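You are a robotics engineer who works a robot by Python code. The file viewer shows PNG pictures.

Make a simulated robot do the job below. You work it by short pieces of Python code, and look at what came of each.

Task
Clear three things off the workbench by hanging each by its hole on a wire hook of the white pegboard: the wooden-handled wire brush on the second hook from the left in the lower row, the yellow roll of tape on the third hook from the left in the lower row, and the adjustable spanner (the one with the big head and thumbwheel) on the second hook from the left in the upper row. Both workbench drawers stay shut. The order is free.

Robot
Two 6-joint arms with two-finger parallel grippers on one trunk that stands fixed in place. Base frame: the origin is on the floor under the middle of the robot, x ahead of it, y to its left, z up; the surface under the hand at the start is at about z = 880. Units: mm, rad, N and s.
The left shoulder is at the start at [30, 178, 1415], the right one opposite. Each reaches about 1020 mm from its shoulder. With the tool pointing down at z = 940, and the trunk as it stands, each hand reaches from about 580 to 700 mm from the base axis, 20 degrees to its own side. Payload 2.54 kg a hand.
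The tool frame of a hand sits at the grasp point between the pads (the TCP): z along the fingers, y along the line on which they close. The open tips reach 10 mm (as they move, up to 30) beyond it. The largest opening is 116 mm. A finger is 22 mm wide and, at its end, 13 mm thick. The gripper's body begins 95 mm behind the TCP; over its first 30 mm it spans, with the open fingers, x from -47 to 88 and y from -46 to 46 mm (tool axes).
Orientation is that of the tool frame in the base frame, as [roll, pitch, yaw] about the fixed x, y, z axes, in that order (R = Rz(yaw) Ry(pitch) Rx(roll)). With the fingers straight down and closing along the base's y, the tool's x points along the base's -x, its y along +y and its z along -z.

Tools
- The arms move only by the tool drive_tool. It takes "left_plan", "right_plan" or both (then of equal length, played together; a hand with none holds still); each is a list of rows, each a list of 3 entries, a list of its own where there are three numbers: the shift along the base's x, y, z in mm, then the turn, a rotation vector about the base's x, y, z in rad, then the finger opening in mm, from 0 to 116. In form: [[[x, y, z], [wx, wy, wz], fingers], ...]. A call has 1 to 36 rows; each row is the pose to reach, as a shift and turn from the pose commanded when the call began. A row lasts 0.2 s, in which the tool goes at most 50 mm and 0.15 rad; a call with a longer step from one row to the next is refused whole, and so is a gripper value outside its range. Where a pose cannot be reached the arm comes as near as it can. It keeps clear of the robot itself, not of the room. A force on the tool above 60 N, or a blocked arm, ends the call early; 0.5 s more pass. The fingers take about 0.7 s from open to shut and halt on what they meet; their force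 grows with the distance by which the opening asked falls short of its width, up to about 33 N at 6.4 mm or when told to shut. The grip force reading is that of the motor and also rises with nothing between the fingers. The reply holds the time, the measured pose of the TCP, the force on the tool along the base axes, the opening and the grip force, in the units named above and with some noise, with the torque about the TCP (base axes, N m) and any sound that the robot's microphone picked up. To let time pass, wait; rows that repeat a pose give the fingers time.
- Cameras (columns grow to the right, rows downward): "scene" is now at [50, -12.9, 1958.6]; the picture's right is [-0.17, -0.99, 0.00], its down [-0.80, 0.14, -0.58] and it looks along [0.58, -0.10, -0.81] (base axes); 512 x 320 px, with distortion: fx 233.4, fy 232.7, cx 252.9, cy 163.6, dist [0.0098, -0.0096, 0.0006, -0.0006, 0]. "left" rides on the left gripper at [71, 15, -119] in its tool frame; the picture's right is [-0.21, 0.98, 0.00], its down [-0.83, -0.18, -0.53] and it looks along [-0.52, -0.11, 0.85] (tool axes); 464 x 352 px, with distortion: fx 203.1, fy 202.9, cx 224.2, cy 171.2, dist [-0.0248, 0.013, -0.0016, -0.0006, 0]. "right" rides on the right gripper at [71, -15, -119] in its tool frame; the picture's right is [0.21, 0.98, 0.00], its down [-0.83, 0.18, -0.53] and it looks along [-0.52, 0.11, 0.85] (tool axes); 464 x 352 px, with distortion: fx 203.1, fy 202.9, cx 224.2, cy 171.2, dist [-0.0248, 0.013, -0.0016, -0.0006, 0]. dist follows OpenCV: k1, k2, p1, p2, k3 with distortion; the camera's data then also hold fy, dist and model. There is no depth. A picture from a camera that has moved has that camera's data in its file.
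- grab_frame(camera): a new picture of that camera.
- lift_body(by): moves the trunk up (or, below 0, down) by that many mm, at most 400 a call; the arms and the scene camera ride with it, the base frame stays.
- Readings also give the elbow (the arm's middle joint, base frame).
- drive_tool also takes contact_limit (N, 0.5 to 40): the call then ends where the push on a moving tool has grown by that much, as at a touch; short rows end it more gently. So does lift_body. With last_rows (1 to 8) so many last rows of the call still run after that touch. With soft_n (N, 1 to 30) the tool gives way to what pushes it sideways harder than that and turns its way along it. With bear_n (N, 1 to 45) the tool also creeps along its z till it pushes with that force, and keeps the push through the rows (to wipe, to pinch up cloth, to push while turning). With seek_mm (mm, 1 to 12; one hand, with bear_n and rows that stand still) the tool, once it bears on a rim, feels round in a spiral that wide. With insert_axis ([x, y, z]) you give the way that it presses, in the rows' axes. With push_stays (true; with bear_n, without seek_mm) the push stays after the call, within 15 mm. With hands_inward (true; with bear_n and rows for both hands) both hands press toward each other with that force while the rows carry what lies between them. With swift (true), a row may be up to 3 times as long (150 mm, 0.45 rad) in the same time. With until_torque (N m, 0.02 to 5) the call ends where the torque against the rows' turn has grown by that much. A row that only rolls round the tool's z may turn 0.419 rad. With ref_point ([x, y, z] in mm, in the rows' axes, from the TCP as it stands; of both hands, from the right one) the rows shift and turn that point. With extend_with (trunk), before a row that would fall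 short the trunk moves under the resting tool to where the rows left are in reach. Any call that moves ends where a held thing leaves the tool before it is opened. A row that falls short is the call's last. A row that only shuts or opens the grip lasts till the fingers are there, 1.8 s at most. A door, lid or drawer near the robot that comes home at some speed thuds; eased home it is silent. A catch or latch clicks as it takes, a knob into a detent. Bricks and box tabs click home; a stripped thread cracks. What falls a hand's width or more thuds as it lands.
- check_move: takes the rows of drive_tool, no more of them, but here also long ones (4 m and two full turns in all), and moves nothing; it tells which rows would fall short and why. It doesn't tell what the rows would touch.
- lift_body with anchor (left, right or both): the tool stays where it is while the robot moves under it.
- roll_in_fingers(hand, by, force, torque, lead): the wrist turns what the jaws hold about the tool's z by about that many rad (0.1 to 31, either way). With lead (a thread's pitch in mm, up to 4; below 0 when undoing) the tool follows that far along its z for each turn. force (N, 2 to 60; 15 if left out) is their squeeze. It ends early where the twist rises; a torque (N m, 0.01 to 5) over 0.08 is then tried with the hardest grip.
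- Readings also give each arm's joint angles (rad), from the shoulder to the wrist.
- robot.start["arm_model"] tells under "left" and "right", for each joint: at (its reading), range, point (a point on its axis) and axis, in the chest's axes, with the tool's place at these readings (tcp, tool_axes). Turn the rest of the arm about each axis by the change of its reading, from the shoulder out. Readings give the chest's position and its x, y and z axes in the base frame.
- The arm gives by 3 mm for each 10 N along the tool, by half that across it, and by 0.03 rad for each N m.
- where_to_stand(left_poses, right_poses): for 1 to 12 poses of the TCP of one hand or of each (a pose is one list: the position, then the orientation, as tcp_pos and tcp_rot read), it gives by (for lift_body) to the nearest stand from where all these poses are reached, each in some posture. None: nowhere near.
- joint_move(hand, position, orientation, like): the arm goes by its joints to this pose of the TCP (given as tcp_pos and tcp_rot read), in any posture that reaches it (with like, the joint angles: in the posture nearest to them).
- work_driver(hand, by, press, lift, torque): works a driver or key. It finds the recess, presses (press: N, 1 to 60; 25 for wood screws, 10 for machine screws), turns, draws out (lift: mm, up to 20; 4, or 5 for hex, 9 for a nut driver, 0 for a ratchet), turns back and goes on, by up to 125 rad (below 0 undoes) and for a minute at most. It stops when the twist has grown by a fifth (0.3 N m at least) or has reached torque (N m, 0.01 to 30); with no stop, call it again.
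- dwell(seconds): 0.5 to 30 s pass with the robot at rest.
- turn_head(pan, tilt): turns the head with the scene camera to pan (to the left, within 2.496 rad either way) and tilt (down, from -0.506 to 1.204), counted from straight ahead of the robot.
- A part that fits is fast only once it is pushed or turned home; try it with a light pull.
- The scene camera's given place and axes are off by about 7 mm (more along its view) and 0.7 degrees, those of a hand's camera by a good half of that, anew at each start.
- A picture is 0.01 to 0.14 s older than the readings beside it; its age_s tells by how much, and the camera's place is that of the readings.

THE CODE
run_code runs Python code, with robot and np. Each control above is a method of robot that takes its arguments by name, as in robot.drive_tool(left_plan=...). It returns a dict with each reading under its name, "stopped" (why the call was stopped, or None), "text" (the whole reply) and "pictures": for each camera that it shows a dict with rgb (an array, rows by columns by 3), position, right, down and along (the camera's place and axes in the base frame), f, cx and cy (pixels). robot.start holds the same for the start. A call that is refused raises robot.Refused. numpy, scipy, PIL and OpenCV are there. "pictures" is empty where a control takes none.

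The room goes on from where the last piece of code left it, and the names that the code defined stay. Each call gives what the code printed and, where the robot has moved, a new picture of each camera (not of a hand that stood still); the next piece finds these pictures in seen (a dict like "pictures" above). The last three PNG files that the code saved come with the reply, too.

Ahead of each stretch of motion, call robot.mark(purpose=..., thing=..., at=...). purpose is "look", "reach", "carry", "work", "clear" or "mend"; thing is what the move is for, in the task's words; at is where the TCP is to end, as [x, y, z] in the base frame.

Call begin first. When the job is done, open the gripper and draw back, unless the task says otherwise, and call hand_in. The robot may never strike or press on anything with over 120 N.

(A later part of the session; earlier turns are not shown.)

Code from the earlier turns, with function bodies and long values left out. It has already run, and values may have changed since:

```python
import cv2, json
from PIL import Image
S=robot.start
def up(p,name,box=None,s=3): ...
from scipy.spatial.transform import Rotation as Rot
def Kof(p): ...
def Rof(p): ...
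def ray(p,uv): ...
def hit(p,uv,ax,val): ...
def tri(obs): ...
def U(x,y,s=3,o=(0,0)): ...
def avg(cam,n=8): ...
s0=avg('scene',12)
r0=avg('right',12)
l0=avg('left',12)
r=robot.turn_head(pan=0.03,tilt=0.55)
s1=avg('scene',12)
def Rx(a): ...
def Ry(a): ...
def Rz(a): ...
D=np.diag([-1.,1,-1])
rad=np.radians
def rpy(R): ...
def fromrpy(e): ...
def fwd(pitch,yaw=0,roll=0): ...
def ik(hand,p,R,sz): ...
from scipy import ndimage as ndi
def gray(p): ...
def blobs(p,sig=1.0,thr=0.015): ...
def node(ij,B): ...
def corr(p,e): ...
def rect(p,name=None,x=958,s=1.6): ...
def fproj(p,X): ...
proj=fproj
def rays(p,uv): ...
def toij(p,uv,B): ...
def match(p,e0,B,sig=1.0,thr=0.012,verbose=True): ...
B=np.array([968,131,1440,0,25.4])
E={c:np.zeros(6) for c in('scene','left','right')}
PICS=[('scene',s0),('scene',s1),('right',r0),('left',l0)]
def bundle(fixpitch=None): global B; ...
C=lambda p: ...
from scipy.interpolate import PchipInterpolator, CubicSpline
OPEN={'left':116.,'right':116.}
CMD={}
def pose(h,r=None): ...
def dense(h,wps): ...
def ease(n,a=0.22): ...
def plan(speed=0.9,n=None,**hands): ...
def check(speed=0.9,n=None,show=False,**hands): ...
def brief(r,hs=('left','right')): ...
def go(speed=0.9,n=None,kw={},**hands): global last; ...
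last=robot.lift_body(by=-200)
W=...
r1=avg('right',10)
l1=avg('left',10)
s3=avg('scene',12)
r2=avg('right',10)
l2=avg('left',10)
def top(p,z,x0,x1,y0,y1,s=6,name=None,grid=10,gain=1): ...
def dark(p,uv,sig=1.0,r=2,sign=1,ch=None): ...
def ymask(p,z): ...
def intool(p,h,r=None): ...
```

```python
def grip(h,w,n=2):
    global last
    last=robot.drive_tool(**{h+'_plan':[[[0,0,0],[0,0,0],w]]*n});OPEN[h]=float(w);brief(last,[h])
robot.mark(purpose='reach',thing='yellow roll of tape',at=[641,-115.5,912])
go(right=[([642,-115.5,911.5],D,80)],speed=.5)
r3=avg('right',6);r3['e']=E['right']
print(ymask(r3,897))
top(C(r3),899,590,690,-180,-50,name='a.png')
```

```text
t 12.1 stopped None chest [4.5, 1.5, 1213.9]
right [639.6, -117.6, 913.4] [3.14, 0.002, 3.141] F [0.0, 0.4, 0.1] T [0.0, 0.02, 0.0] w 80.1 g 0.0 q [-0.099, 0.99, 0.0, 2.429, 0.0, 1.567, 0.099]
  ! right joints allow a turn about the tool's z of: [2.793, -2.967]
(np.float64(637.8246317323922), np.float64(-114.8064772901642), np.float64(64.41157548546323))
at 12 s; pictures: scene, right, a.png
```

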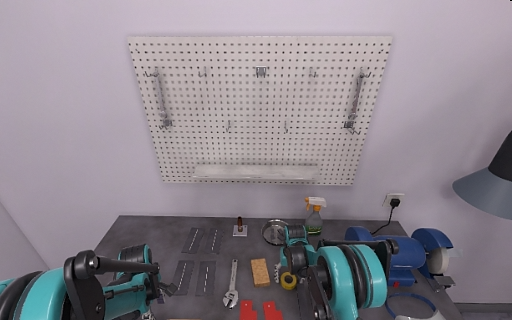

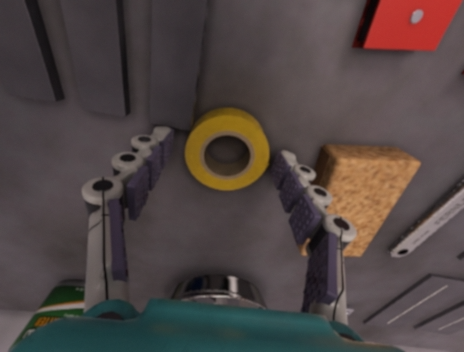

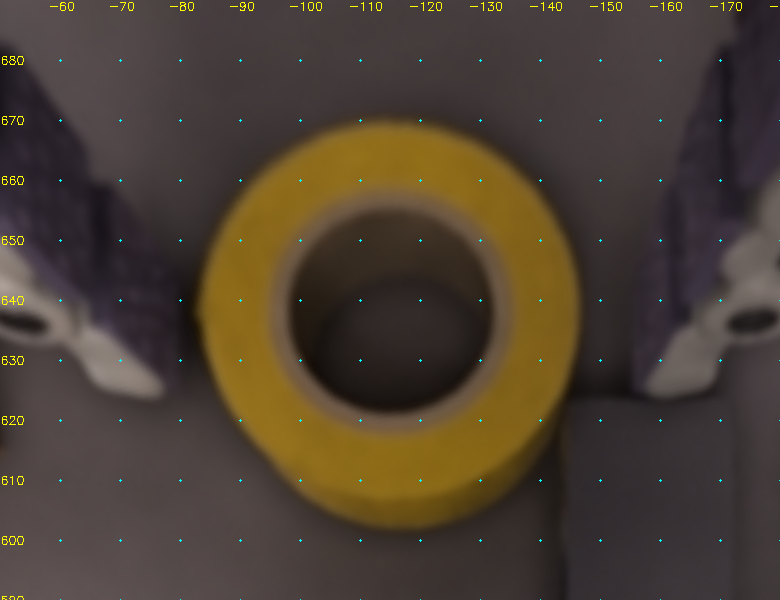

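```python
last=robot.drive_tool(right_plan=[[[0,1,-1.5],[0,0,0],74],[[0,2,-3],[0,0,0],66],[[0,2,-3],[0,0,0],54],[[0,2,-3],[0,0,0],54]]);OPEN['right']=54.;CMD['right']=(CMD['right'][0]+[0,2,-3],D);brief(last,['right'])
def crop(p,X,rad_=14,s=12,rot=False,marks=None,gain=None):
    c=proj(C(p),X)[0];a=np.arange(-rad_,rad_,1/s);Xg,Yg=np.meshgrid(c[0]+a,c[1]+a)
    im=cv2.remap(p['rgbf'].astype(np.float32),Xg.astype(np.float32),Yg.astype(np.float32),cv2.INTER_CUBIC)
    lo,hi=np.percentile(im,[.2,99.8]);im=np.clip((im-lo)/(hi-lo)*255,0,255).astype(np.uint8)
    if marks is not None:
        for u in proj(C(p),marks): cv2.circle(im,tuple(int(round(v)) for v in (u-c+rad_)*s),2,(0,255,0),-1)
    return im[::-1,::-1] if rot else im
ims=[np.hstack([crop(p,node(ij,B)[0]+[-35,0,0],s=10,rot=p in (r0,l0) if False else (p is r0 or p is l0)) for p in (s0,s1,s3,r0,l0)]) for ij in ((3,7.4),(0,-.6),(-9,-.6))]
Image.fromarray(np.vstack(ims)).save('a.png')
```

```text
t 14.2 stopped None chest [4.3, 1.5, 1213.9]
right [640.6, -113.6, 910.2] [-3.136, -0.003, -3.141] F [0.5, 0.3, 2.8] T [0.02, -0.01, 0.02] w 61.6 g 31.9 q [-0.105, 1.0, 0.0, 2.429, -0.002, 1.569, 0.105]
  ! right joints allow a turn about the tool's z of: [2.793, -2.967]
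at 14 s; pictures: scene, right, a.png
```

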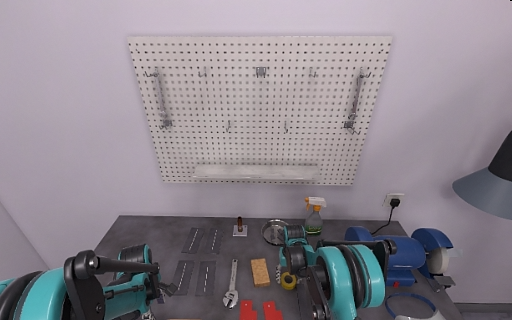

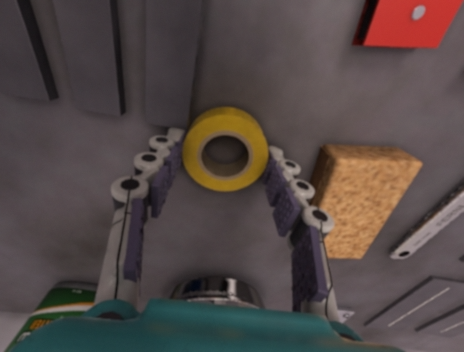

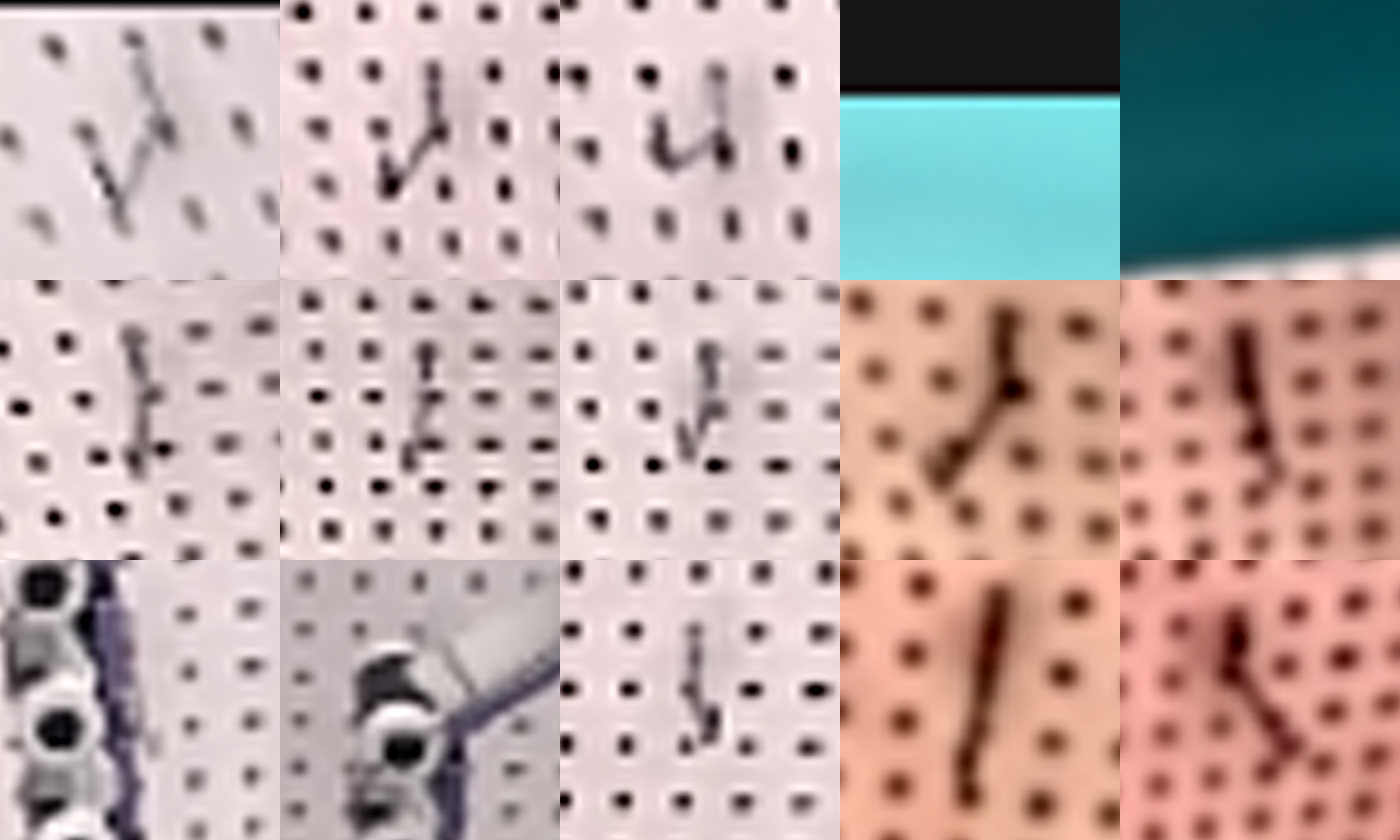

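```python
ps=(s0,s1,s3,r0,l0);ijs=((3,7.4),(0,-.6),(-9,-.6))
def cu(x,y):
    c=x//280;rr=y//280;p=ps[c];u=np.array([x%280,y%280],float)
    if c>=3:u=279-u
    return C(p),proj(C(p),node(ijs[rr],B)[0]+[-35,0,0])[0]+u/10-14
for nm,l in {'U bend':[(120,208),(391,193),(668,166)],'U tip':[(93,155),(383,152),(659,119)],'U base':[(158,122),(436,131),(717,146)],
 'L2 bend':[(138,474),(409,470),(689,458),(938,485),(1278,480)],'L2 tip':[(132,452),(407,450),(683,427),(930,466)],'L3 bend':[(710,745),(968,802),(1288,755)],'L3 tip':[(713,711),(1298,740)]}.items():
    print(nm,*tri([cu(*a) for a in l]))
print(node([(3,7),(0,-1),(-9,-1)],B))
W=dict(right=[([641,-114,970],D,54),([690,-104,1250],fwd(62),54),([835,-94.5,1478],fwd(40),54)])
check(**W,show=True)
```

```text
U bend [ 883.297  209.418 1628.482] [array([-0. ,  0.1]), array([ 0.2, -0.1]), array([-0.2, -0. ])]
U tip [ 889.048  212.354 1642.08 ] [array([ 0.1, -0.2]), array([0.2, 0.1]), array([-0.3,  0. ])]
U base [ 969.593  210.734 1618.763] [array([0. , 0.5]), array([-0.1, -0.2]), array([ 0.2, -0.1])]
L2 bend [ 897.858  133.767 1425.234] [array([0. , 0.2]), array([ 0.1, -0.1]), array([-0.2, -0.1]), array([-0.1, -0.2]), array([-0. ,  0.1])]
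L2 tip [ 890.035  132.607 1439.77 ] [array([-0.1,  0.1]), array([0.1, 0.1]), array([0.2, 0.3]), array([0.3, 0.6])]
L3 bend [ 902.779  -95.988 1418.171] [array([0.2, 0.5]), array([0.1, 1.8]), array([-0.2, -0.8])]
L3 tip [ 892.005  -93.09  1437.672] [array([-0.3,  0.3]), array([-0.2,  0.3])]
[[ 974.937  210.483 1615.923]
 [ 975.057  134.244 1412.621]
 [ 975.417  -94.471 1412.621]]
rows 18 every row is in reach
right [ 642. -114.  915.] [ -0.105   1.008   2.416   0.      1.571   0.105 518.586]
right [ 641. -114.  931.] [ -0.105   0.972   2.389   0.      1.571   0.105 516.587]
right [ 641. -114.  959.] [ -0.104   0.915   2.339   0.      1.571   0.104 514.97 ]
right [ 642. -114.  998.] [ -0.105   0.837   2.266   0.001   1.561   0.105 513.992]
right [ 645. -113. 1043.] [ -0.108   0.742   2.187   0.006   1.514   0.108 510.371]
right [ 651. -111. 1086.] [ -0.113   0.648   2.112   0.015   1.439   0.114 506.116]
right [ 659. -110. 1129.] [ -0.119   0.559   2.037   0.027   1.347   0.122 503.058]
right [ 669. -107. 1172.] [ -0.125   0.482   1.961   0.042   1.249   0.132 502.831]
right [ 680. -106. 1215.] [ -0.131   0.421   1.881   0.058   1.155   0.143 507.114]
right [ 692. -104. 1257.] [ -0.135   0.381   1.791   0.074   1.075   0.154 518.205]
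right [ 708. -102. 1299.] [ -0.138   0.368   1.695   0.088   1.005   0.164 536.113]
right [ 728. -101. 1338.] [ -0.139   0.382   1.597   0.103   0.939   0.173 558.68 ]
right [ 752.  -99. 1375.] [ -0.139   0.42    1.497   0.117   0.878   0.181 583.826]
right [ 778.  -97. 1411.] [ -0.138   0.482   1.387   0.13    0.819   0.19  611.667]
right [ 802.  -96. 1441.] [ -0.137   0.561   1.276   0.142   0.77    0.197 637.155]
right [ 820.  -95. 1462.] [ -0.135   0.643   1.174   0.151   0.735   0.203 656.271]
right [ 831.  -95. 1474.] [ -0.135   0.711   1.095   0.157   0.715   0.206 667.51 ]
right [ 835.  -94. 1478.] [ -0.134   0.74    1.061   0.158   0.709   0.207 671.285]
at 14 s; pictures: scene
```

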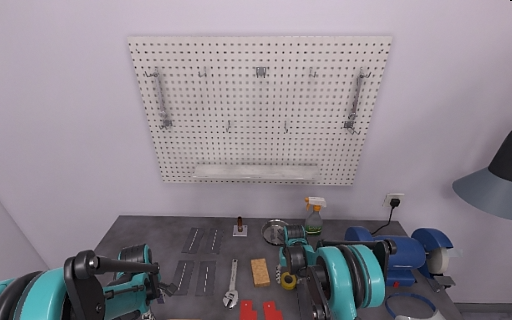

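```python
TC=np.array([2,0,21.])
def at(X,R,off): return np.array(X,float)-R@off
R1=fwd(27)
robot.mark(purpose='carry',thing='yellow roll of tape',at=at([946,-94.5,1405],fwd(10),TC).tolist())
W=dict(right=[([641,-114,970],D,54),([690,-104,1250],fwd(56),54),(at([850,-94.5,1447],R1,TC),R1,54)])
check(**W);go(**W)
r4=avg('right',10);rr4=last;s4=avg('scene',6);s4['e']=s3['e']
match(r4,E['right'],B,sig=2);PICS.append(('right',r4));bundle(True)
up(r4['rgb'][::-1,::-1],'a.png');up(s4,'b.png',(220,90,340,170),8)
```

```text
rows 18 every row is in reach
t 18.3 stopped None chest [4.2, 1.6, 1213.9]
right [830.9, -95.2, 1459.3] [3.138, 1.101, 3.137] F [0.0, -0.4, -0.1] T [-0.02, 0.03, -0.03] w 61.6 g 31.9 q [-0.141, 0.471, 0.0, 1.438, -0.276, 0.485, 0.312]
  ! right joints allow a turn about the tool's z of: [2.618, -3.316]
n 335 off [-0.036  0.019] rms 0.39 e [-0.286 -0.847 -0.019] [-0.088 -0.08   0.245]
B [ 974.908  133.332 1439.188    0.001   25.4  ] sd [0.736 1.624 0.495 0.001 0.001]
scene [-2.317  1.354  6.868] [ 0.065 -0.119  0.087] sd [1.562 0.846 0.735] [0.049 0.058 0.048]
left [-1.242  1.378 -2.633] [-0.092  0.073 -0.013] sd [1.559 1.231 0.858] [0.081 0.065 0.065]
right [-0.884  0.178 -0.093] [-0.128 -0.163  0.215] sd [1.51  0.558 0.747] [0.047 0.047 0.042]
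   scene [-0.002  0.089 -0.176] [-0.015  0.014  0.002]
   scene [-0.    -0.058  0.113] [ 0.005 -0.003 -0.005]
   right [0.115 0.174 0.346] [-0.065 -0.013 -0.02 ]
   left [-0.11   0.186  0.02 ] [-0.046  0.02   0.032]
   scene [-0.021 -0.018  0.093] [ 0.011 -0.014  0.005]
   right [-0.055 -0.161 -0.229] [ 0.015 -0.023  0.007]
   left [ 0.075 -0.147 -0.053] [ 0.041 -0.016 -0.033]
   right [-0.084 -0.008 -0.119] [0.043 0.027 0.025]
at 18 s; pictures: scene, right, a.png, b.png
```

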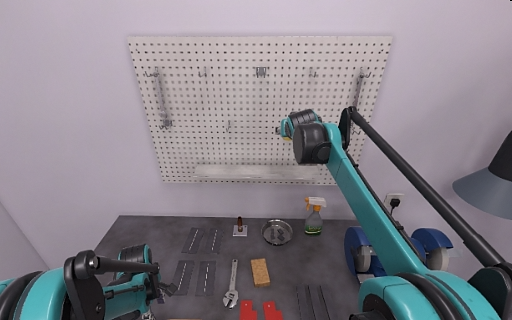

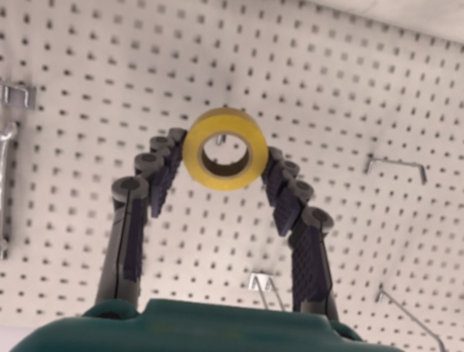

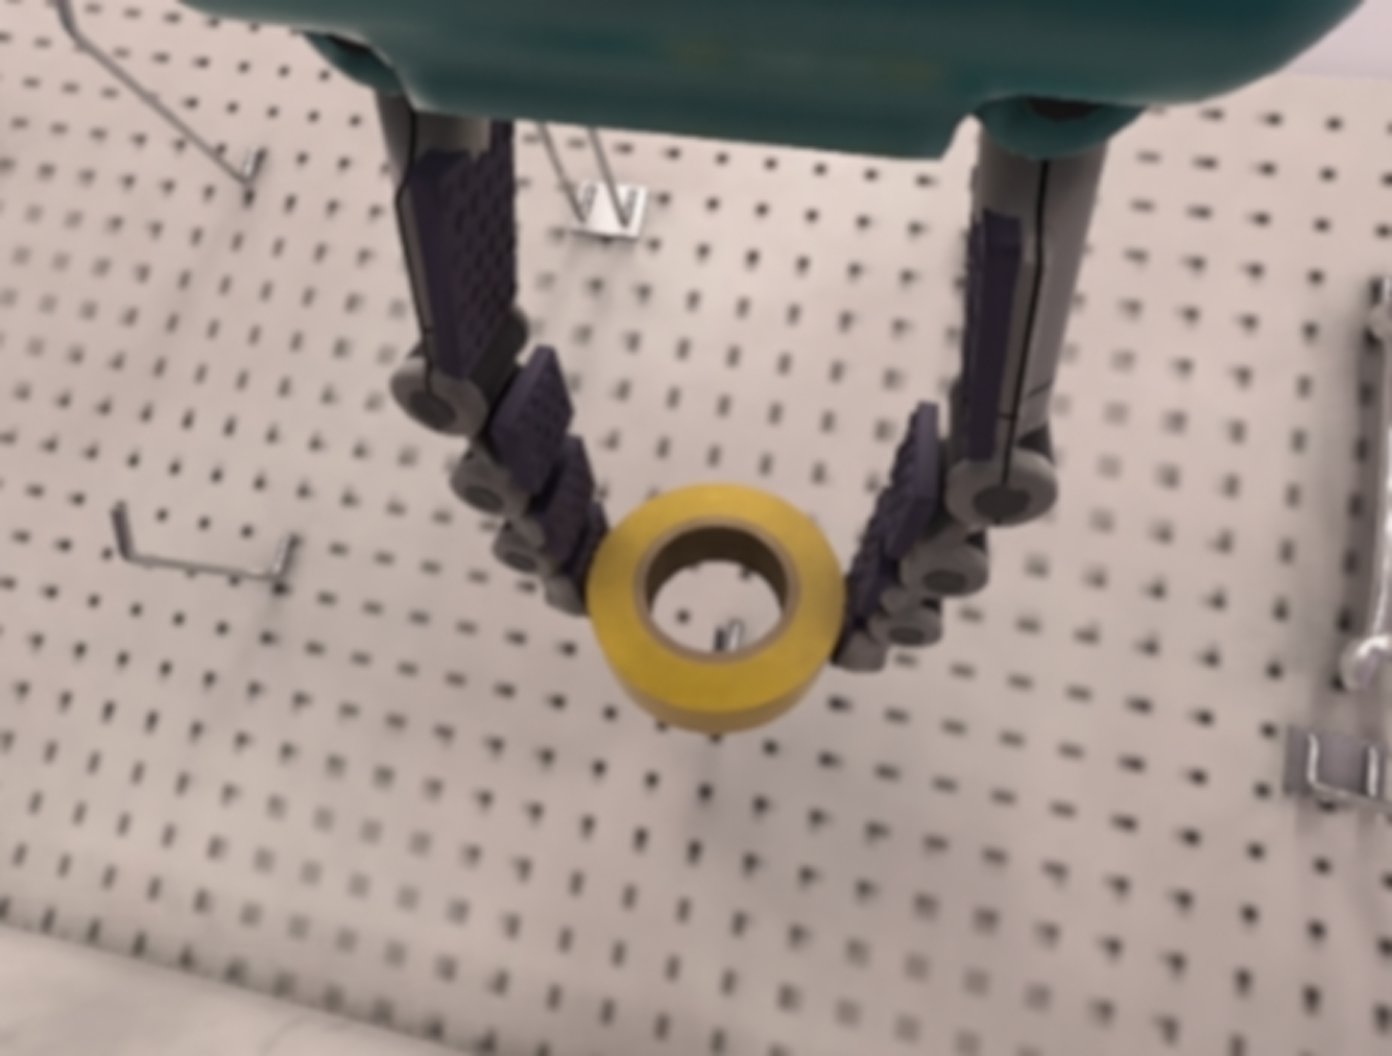

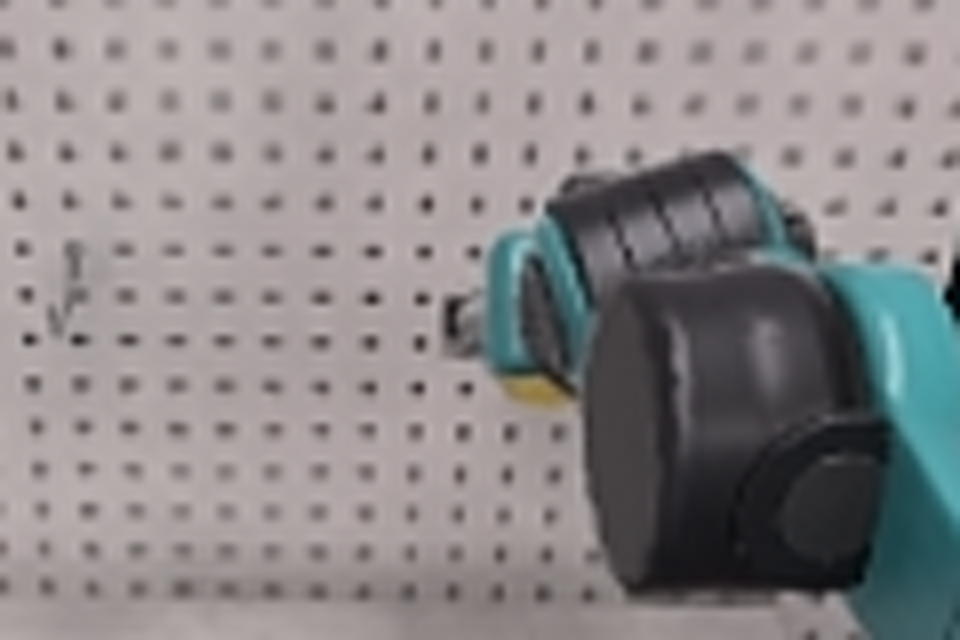

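```python
def side(p,y,x0,x1,z0,z1,s=10,name=None,grid=10,marks=None,lines=None,gain=1):
    xs=np.arange(x0,x1,1/s);zs=np.arange(z1,z0,-1/s);X,Z=np.meshgrid(xs,zs)
    uv=proj(p,np.c_[X.ravel(),np.full(X.size,y),Z.ravel()]).reshape(*X.shape,2).astype(np.float32)
    im=np.clip(cv2.remap(p['rgbf'].astype(np.float32),uv[...,0],uv[...,1],cv2.INTER_CUBIC)*gain,0,255).astype(np.uint8)
    P=lambda x,z:(int(round((x-x0)*s)),int(round((z1-z)*s)))
    for z in range(int(np.ceil(z0/grid))*grid,int(z1),grid):
        for x in range(int(np.ceil(x0/grid))*grid,int(x1),grid): cv2.circle(im,P(x,z),1,(0,0,255),-1)
        cv2.putText(im,str(z),(0,P(0,z)[1]+4),0,.4,(0,0,160))
    for x in range(int(np.ceil(x0/grid))*grid,int(x1),grid): cv2.putText(im,str(x),(P(x,0)[0]-12,10),0,.4,(0,0,160))
    if marks is not None:
        for m in marks: m=hit(p,proj(p,m)[0],1,y);cv2.circle(im,P(m[0],m[2]),2,(0,255,0),-1)
    if name: Image.fromarray(im).save(name)
    return im
yL=B[1];yU=B[1]+3*25.4;y3=B[1]-9*25.4
side(C(r4),yL,865,990,1400,1460,name='a.png');side(C(r4),yU,855,990,1600,1670,name='b.png')
print(yL,yU,y3,C(r4)['position'])
print('L3 tip',hit(C(r4),(463-U(722,628)[0],351-U(722,628)[1]),0,890))
q=intool(C(r4),'right',rr4);top(q,11,-40,40,-45,45,name='c.png',s=8)
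```

```text
133.33221826304506 209.53221826304505 -95.26778173695493 [ 692.964 -110.439 1452.032]
L3 tip [ 890.     -95.395 1441.427]
at 18 s; pictures: a.png, b.png, c.png
```

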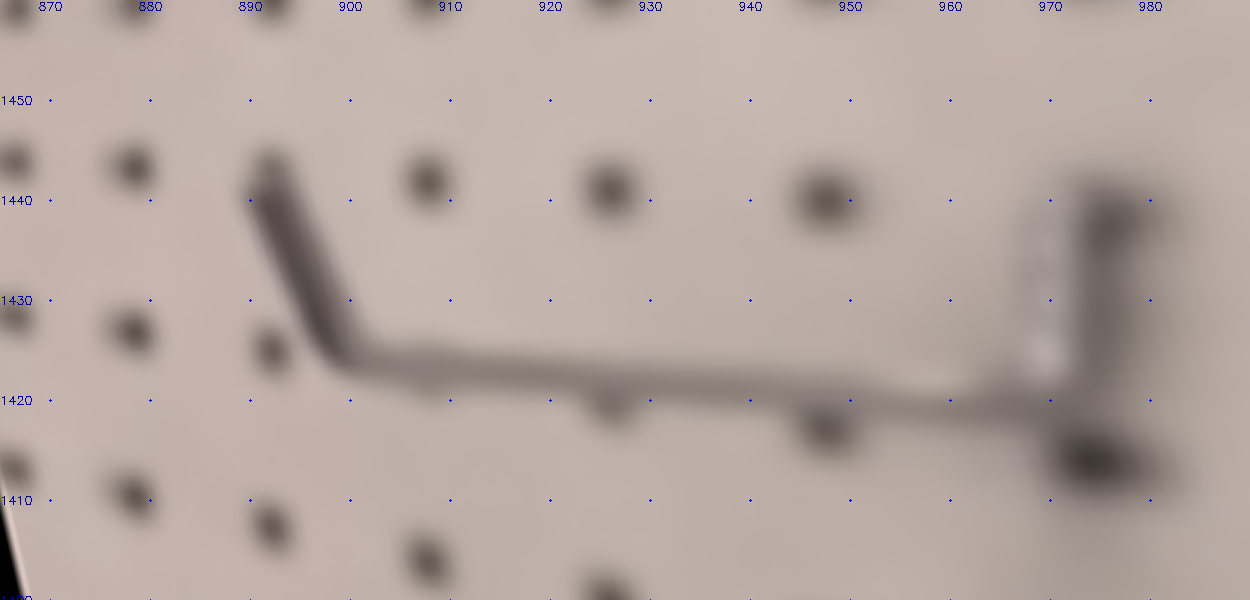

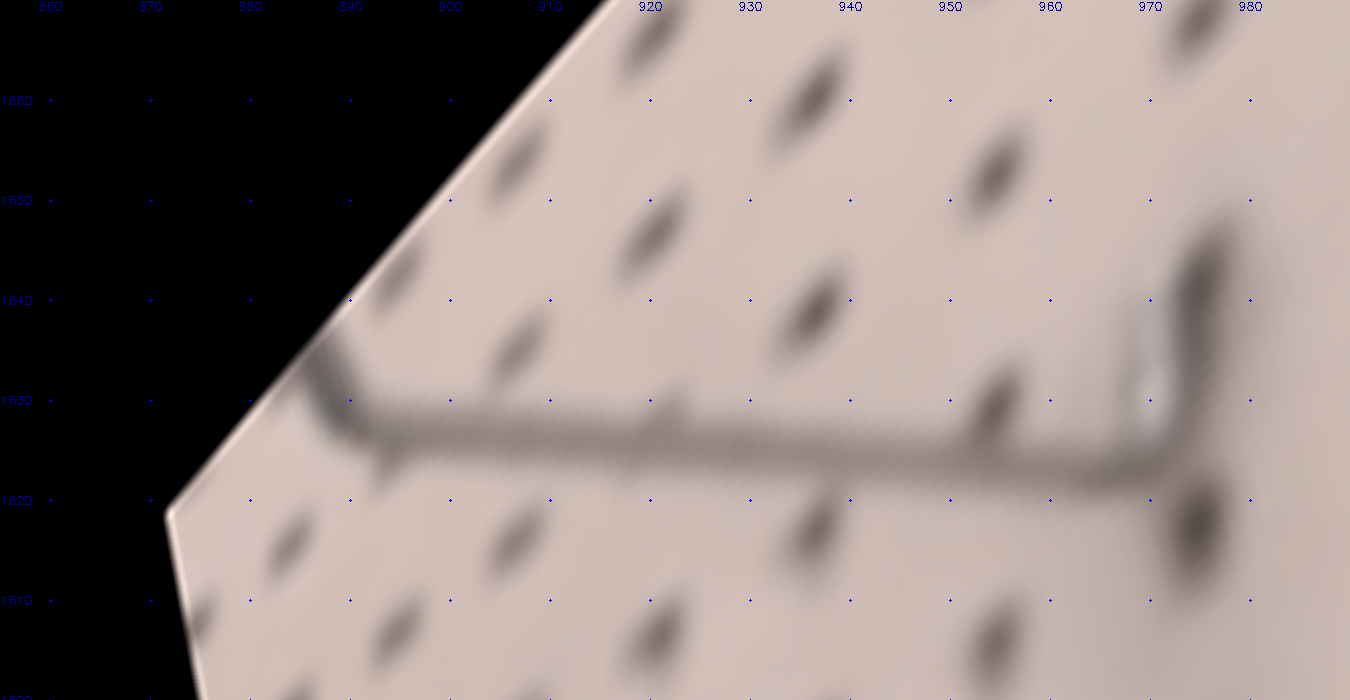

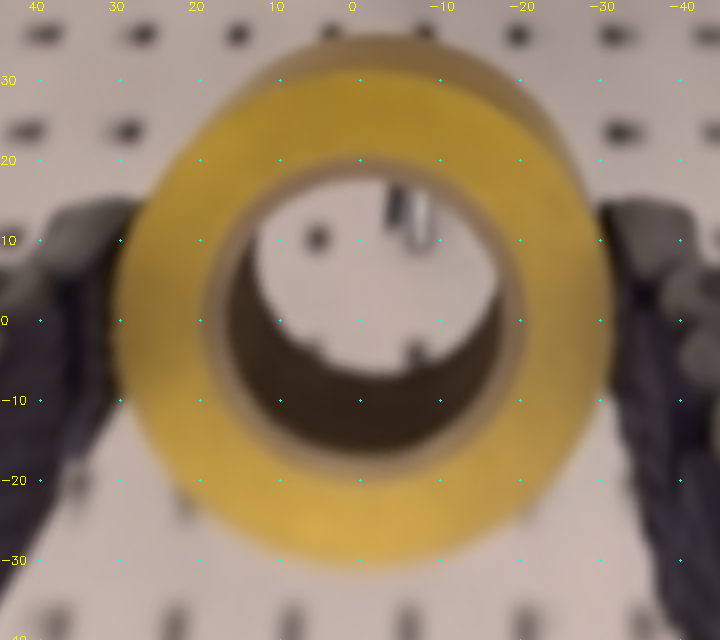

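```python
TC=np.array([.5,-.5,21.])
W=dict(right=[(at([x,-95,z],fwd(a),TC),fwd(a),54) for x,z,a in ((882,1437.5,27),(897,1430,24),(917,1421,18),(938,1413,11),(946,1406.5,9))])
check(**W,n=16);go(**W,n=16)
r5=avg('right',10);rr5=last
P,R=pose('right');print('tape centre',P+R@TC)
match(r5,E['right'],B,sig=2.5);PICS.append(('right',r5))
up(r5['rgb'][::-1,::-1],'a.png')
```

```text
rows 16 every row is in reach
t 21.8 stopped None chest [4.5, 1.7, 1214.0]
right [926.4, -95.8, 1411.6] [-3.136, 1.412, -3.138] F [0.8, 0.2, 0.4] T [-0.01, -0.05, -0.02] w 61.6 g 32.2 q [-0.126, 0.7, 0.0, 1.67, -0.688, 0.199, 0.696]
  ! right joints allow a turn about the tool's z of: [2.269, -3.665]
tape centre [ 947.056  -96.343 1407.786]
n 158 off [-0.015 -0.025] rms 0.48 e [-1.075  0.478 -1.217] [-0.067 -0.107  0.3  ]
at 22 s; pictures: scene, right, a.png
```

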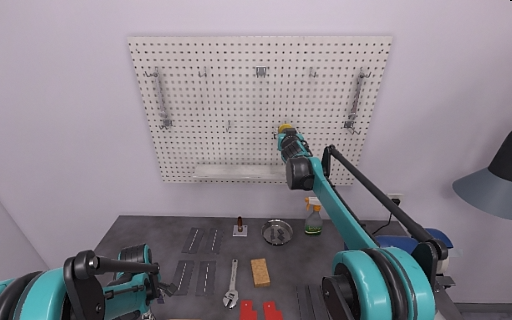

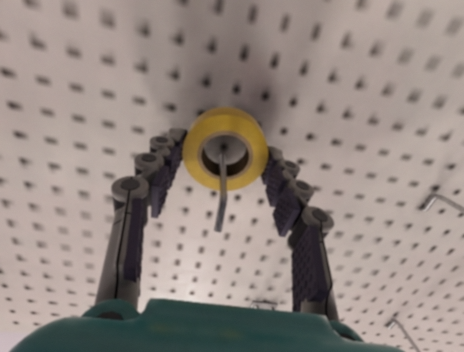

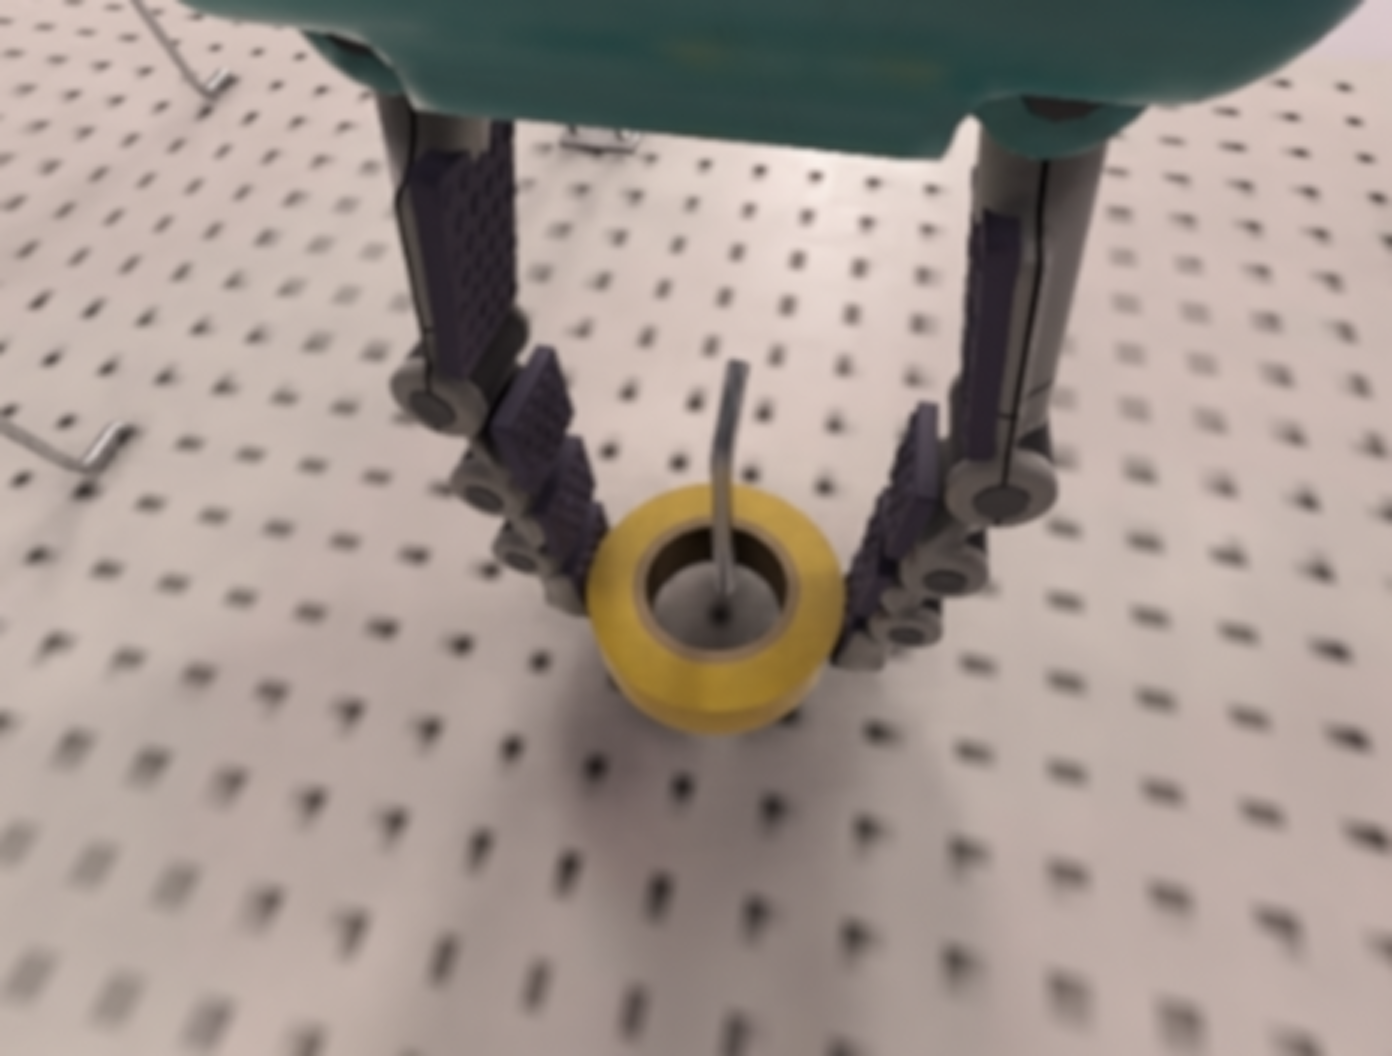

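```python
camT={'right':intool(corr(r4,E['right']),'right',rr4)}
def camat(h,P,R):
    q=dict(camT[h]);q['position']=P+R@camT[h]['position'];q['right'],q['down'],q['along']=(R@Rof(camT[h])).T;return q
Ro=fwd(8,27);Po=np.array([805,-35,1355])-Ro@camT['right']['position']
print(Po,proj(camat('right',Po,Ro),[[891,133,1440],[820,133,1420],[960,133,1420]]),proj(camat('right',Po+[0,0,130],Ro),[[882,209.5,1643]]),ik('right',Po,Ro,1345))
P,R=CMD['right']
robot.mark(purpose='clear',thing='yellow roll of tape',at=(Po-[0,0,120]).tolist())
last=robot.drive_tool(right_plan=[[[0,.5,-2],[0,0,0],54],[[0,.5,-2.5],[0,0,0],62],[[0,.5,-2.5],[0,0,0],72],[[0,.5,-2.5],[0,0,0],84]]);OPEN['right']=84.;CMD['right']=(P+[0,.5,-2.5],R);brief(last,['right'])
W=dict(right=[([845,-94,1412],fwd(16,2),84),([840,-40,1340],fwd(16,14),55),(Po-[0,0,120],Ro,30)])
check(**W,show=True,speed=.6)
```

```text
[ 912.096   36.791 1406.527] [[318.22  205.669]
 [424.982 245.41 ]
 [275.59  155.997]] [[338.953 251.116]] [ -0.156   0.887   1.973  -1.145   0.344  -1.168 582.492]
t 23.0 stopped None chest [4.7, 1.6, 1213.9]
right [923.4, -93.9, 1408.6] [-3.126, 1.416, -3.127] F [0.3, -0.2, -0.3] T [0.02, -0.01, 0.02] w 84.1 g 0.1 q [-0.127, 0.7, 0.0, 1.679, -0.696, 0.199, 0.705]
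  ! right joints allow a turn about the tool's z of: [2.269, -3.665]
rows 13 every row is in reach
right [ 920.  -94. 1408.] [ -0.129   0.707   1.679   0.654   0.209   0.665 601.266]
right [ 905.  -94. 1410.] [ -0.131   0.657   1.692   0.594   0.229   0.606 591.193]
right [ 879.  -94. 1411.] [ -0.134   0.578   1.708   0.496   0.261   0.511 574.667]
right [ 851.  -94. 1412.] [ -0.133   0.494   1.72    0.372   0.293   0.386 556.363]
right [ 842.  -82. 1394.] [ -0.128   0.48    1.779   0.117   0.281   0.121 541.924]
right [ 841.  -65. 1370.] [ -0.131   0.499   1.844  -0.091   0.281  -0.096 532.241]
right [ 840.  -47. 1347.] [ -0.136   0.526   1.902  -0.286   0.292  -0.299 525.554]
right [ 843.  -26. 1327.] [ -0.142   0.568   1.947  -0.488   0.309  -0.506 524.906]
right [ 857.   -7. 1312.] [ -0.147   0.64    1.974  -0.686   0.318  -0.707 534.407]
right [ 877.   11. 1299.] [ -0.15    0.727   1.981  -0.877   0.325  -0.9   550.901]
right [ 896.   26. 1291.] [ -0.153   0.808   1.97   -1.032   0.334  -1.055 568.577]
right [ 908.   34. 1288.] [ -0.155   0.859   1.956  -1.119   0.342  -1.142 580.359]
right [ 912.   37. 1287.] [ -0.156   0.875   1.951  -1.145   0.344  -1.168 584.181]
at 23 s; pictures: scene, right
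```

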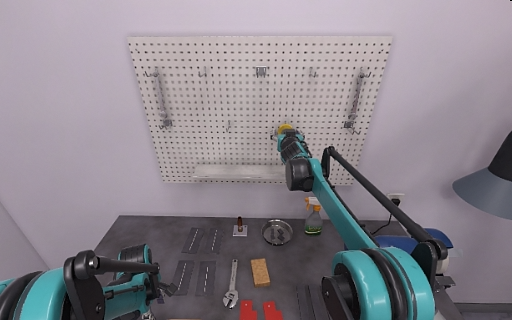

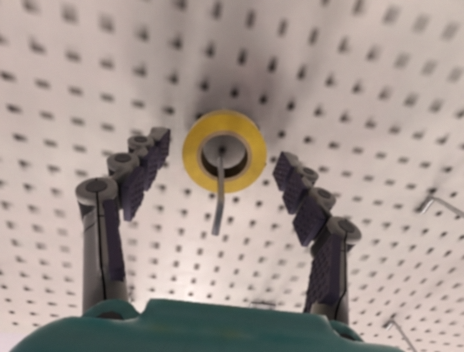

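```python
Ro=fwd(9,23);Po=np.array([803,-30,1355])-Ro@camT['right']['position']
W=dict(right=[([848,-94,1411],fwd(16,2),84),([848,-40,1340],fwd(16,13),55),(Po-[0,0,120],Ro,30)])
check(**W,speed=.55);go(**W,speed=.55)
r6=avg('right',10);match(r6,E['right'],B,sig=2.2);PICS.append(('right',r6));bundle(True)
robot.mark(purpose='reach',thing='wooden-handled wire brush',at=[456,368,928])
Rb=Rz(rad(91.8))@D
go(left=[([457,368,928],Rb,42)],speed=.45)
l3=avg('left',10);ll3=last;l3['e']=E['left'];l2['e']=E['left']
up(l3,'a.png');up(r6['rgb'][::-1,::-1],'b.png');top(C(l3),920,410,500,290,470,name='c.png')
```

```text
rows 14 every row is in reach
t 26.1 stopped None chest [4.8, 1.9, 1213.9]
right [913.0, 33.4, 1285.7] [-3.118, 1.415, -2.719] F [0.0, -0.4, -0.3] T [0.03, 0.02, 0.0] w 32.0 g 0.1 q [-0.176, 0.841, 0.0, 1.955, 0.958, 0.269, -0.979]
  ! right joints allow a turn about the tool's z of: [4.014, -1.92]
n 159 off [-0.001 -0.017] rms 0.35 e [-0.466 -0.428  0.235] [-0.254 -0.207  0.356]
B [ 975.367  131.206 1439.597   -0.      25.4  ] sd [0.485 1.062 0.358 0.001 0.001]
scene [-1.047  0.812  6.903] [ 0.066 -0.079  0.12 ] sd [1.153 0.786 0.519] [0.049 0.051 0.042]
left [-2.41   2.151 -2.461] [-0.102  0.041  0.035] sd [1.234 1.164 0.702] [0.081 0.062 0.057]
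right [-2.711  0.155 -0.393] [-0.141 -0.195  0.264] sd [1.03  0.364 0.484] [0.033 0.037 0.027]
   scene [-0.021  0.064 -0.186] [-0.009  0.003  0.011]
   scene [ 0.015 -0.048  0.12 ] [ 0.003  0.003 -0.009]
   right [0.215 0.185 0.312] [-0.064 -0.001 -0.031]
   left [-0.128  0.197  0.017] [-0.046  0.019  0.033]
   scene [-0.005 -0.007  0.097] [ 0.008 -0.008  0.001]
   right [ 0.026 -0.155 -0.238] [ 0.015 -0.01  -0.005]
   left [ 0.061 -0.137 -0.047] [ 0.04  -0.017 -0.031]
   right [-0.176  0.037  0.234] [ 0.062  0.007 -0.027]
   right [-0.3    0.152 -0.544] [0.054 0.029 0.016]
   right [ 0.159 -0.216  0.231] [-0.075 -0.036  0.063]
t 27.7 stopped None chest [5.7, 0.3, 1213.5]
left [454.1, 367.7, 929.0] [-3.139, -0.004, -1.536] F [-1.4, -0.2, 0.3] T [-0.01, -0.01, 0.0] w 43.5 g 0.0 q [0.422, 0.73, 0.0, 2.747, 0.005, 1.567, 1.183]
  ! left joints allow a turn about the tool's z of: [4.189, -1.745]
at 28 s; pictures: scene, right, left, a.png, b.png, c.png
```

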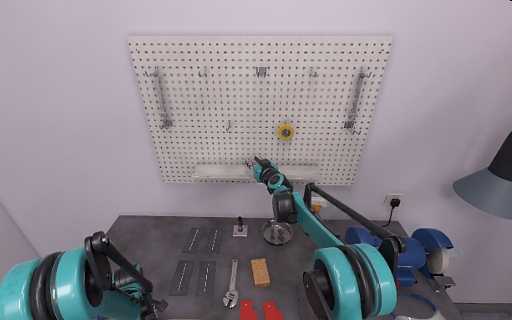

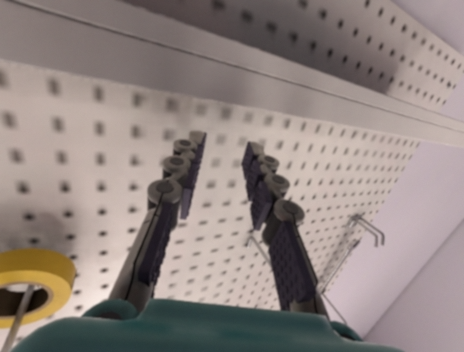

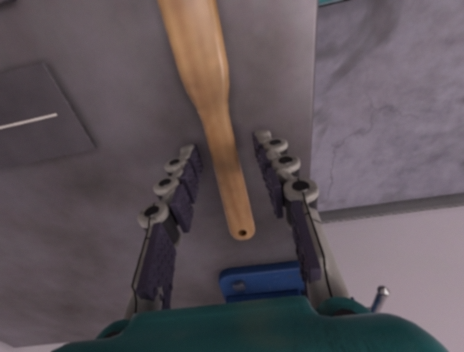

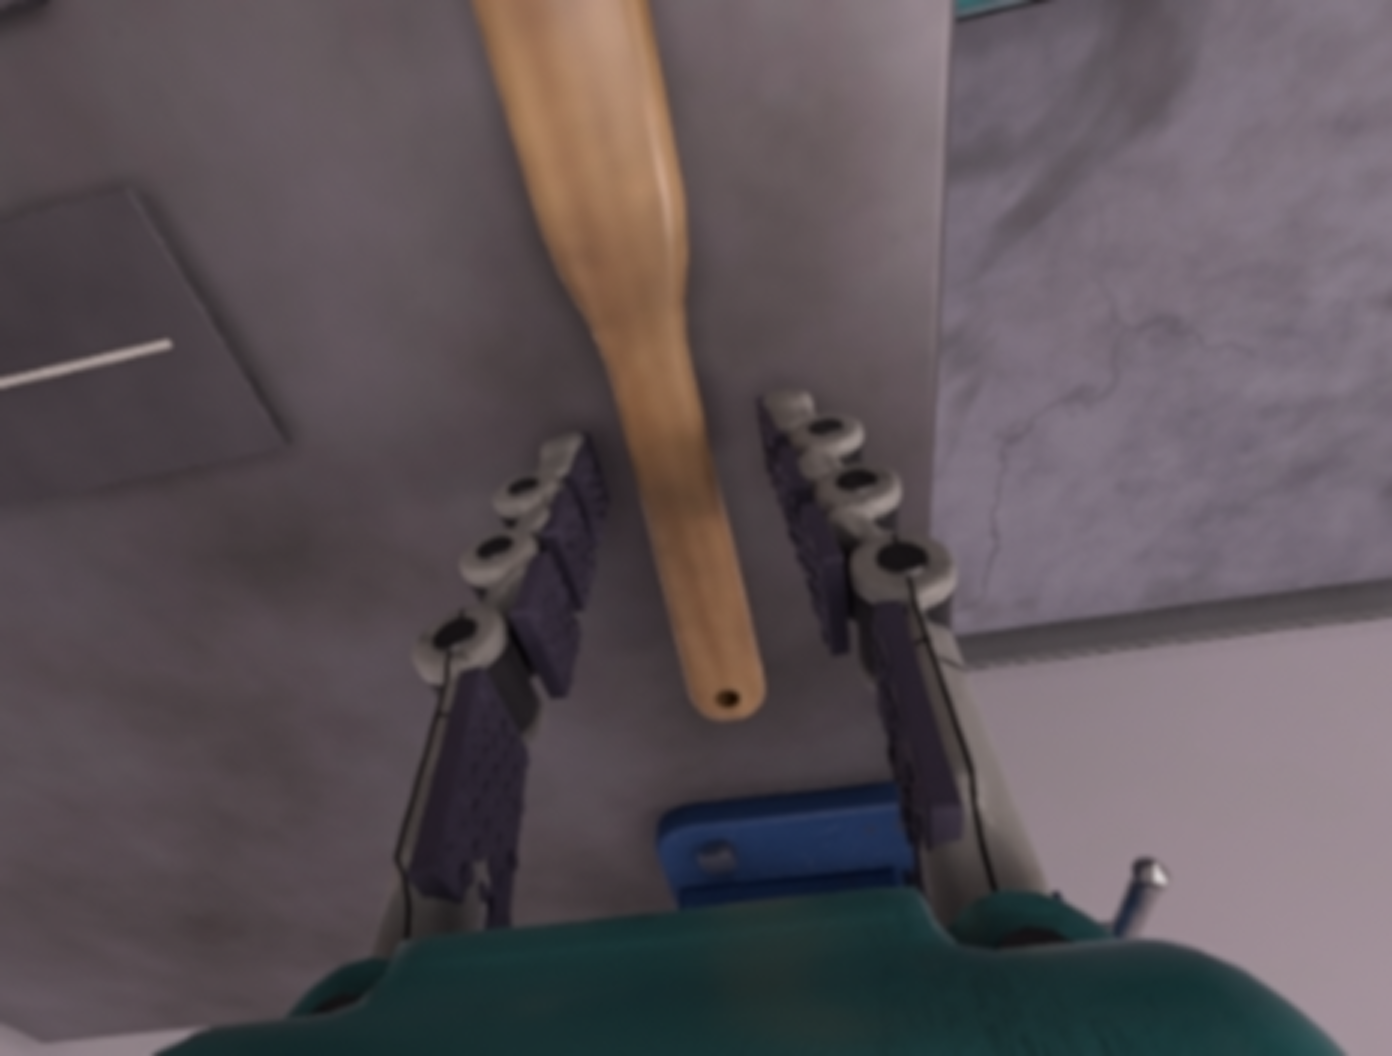

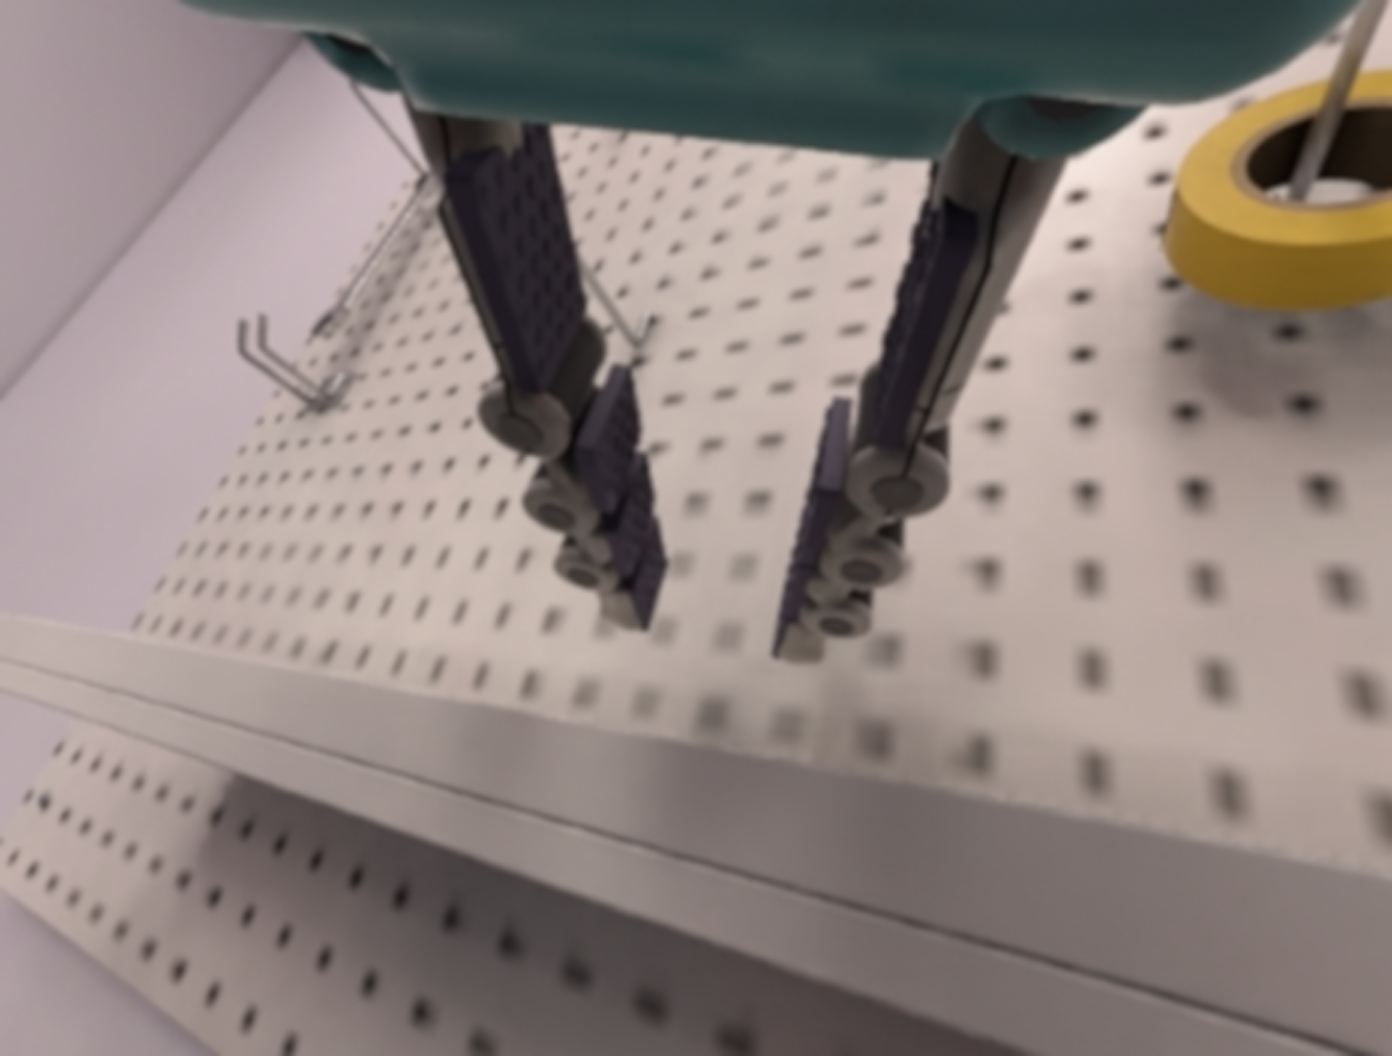

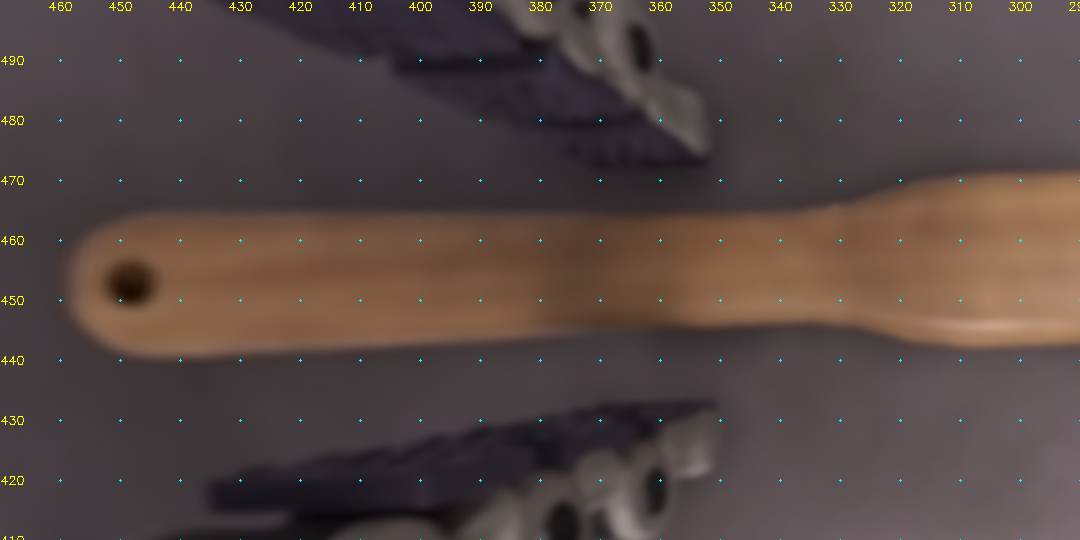

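```python
h2=dark(l2,U(726,611),sig=1.4,ch=0);h3=dark(l3,U(728,698),sig=2,ch=0)
print(h2,h3,tri([(C(l2),h2),(C(l3),h3)]))
def prof(p,z,ys,x0=425,x1=490):
    out=[]
    for y in ys:
        xs=np.arange(x0,x1,.1);v=0
        for dy in np.linspace(-4,4,5):
            uv=proj(C(p),np.c_[xs,np.full(len(xs),y+dy),np.full(len(xs),z)]);f=p['rgbf'][...,0]-p['rgbf'][...,2]
            v=v+ndi.map_coordinates(f,[uv[:,1],uv[:,0]],order=1)
        m=v>v.max()*.5;out.append([xs[m].mean(),m.sum()*.1] if m.any() else [np.nan]*2)
    return np.array(out)
ys=np.arange(240,441,20);zs=np.arange(895,935,.5)
for y in ys:
    a=np.array([[prof(p,z,[y])[0] for p in (s0,l2,l3,l0,l1)] for z in zs])
    print(y,'z by s0/l2',zs[np.abs(a[:,0,0]-a[:,1,0]).argmin()],'l0/l2',zs[np.abs(a[:,3,0]-a[:,1,0]).argmin()],'l1/l2',zs[np.abs(a[:,4,0]-a[:,1,0]).argmin()],'by width',zs[np.abs(a[:,2,1]-a[:,1,1]).argmin()],a[40,2])
print('plate corner',tri([(C(l2),U(331,190)),(C(l3),U(290,441))]))
```

```text
[241.667 203.383] [242.533 232.183] (array([453.364, 441.955, 924.973]), [array([ 1., -0.]), array([-1.6,  0. ])])
240 z by s0/l2 904.0 l0/l2 908.0 l1/l2 907.0 by width 895.0 [nan nan]
260 z by s0/l2 905.0 l0/l2 907.0 l1/l2 908.0 by width 895.0 [nan nan]
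280 z by s0/l2 905.0 l0/l2 906.5 l1/l2 908.0 by width 908.5 [458.   29.5]
300 z by s0/l2 905.5 l0/l2 908.0 l1/l2 909.5 by width 909.5 [457.2  29.9]
320 z by s0/l2 907.5 l0/l2 909.0 l1/l2 908.5 by width 913.5 [456.5  26.3]
340 z by s0/l2 908.0 l0/l2 908.5 l1/l2 907.5 by width 910.0 [455.85  19.  ]
360 z by s0/l2 906.0 l0/l2 910.0 l1/l2 908.5 by width 910.0 [455.45  19.2 ]
380 z by s0/l2 906.5 l0/l2 909.0 l1/l2 909.5 by width 908.5 [454.55  20.2 ]
400 z by s0/l2 908.0 l0/l2 912.5 l1/l2 911.5 by width 906.5 [453.8  21.5]
420 z by s0/l2 909.0 l0/l2 911.5 l1/l2 910.5 by width 912.5 [453.3  22.5]
440 z by s0/l2 910.5 l0/l2 911.0 l1/l2 910.5 by width 911.0 [452.7  23.7]
plate corner (array([ 436.97 ,  270.182, 1096.358]), [array([165.3,  60.5]), array([125.9,  21.1])])
at 28 s; pictures: none, as the robot has not moved
```

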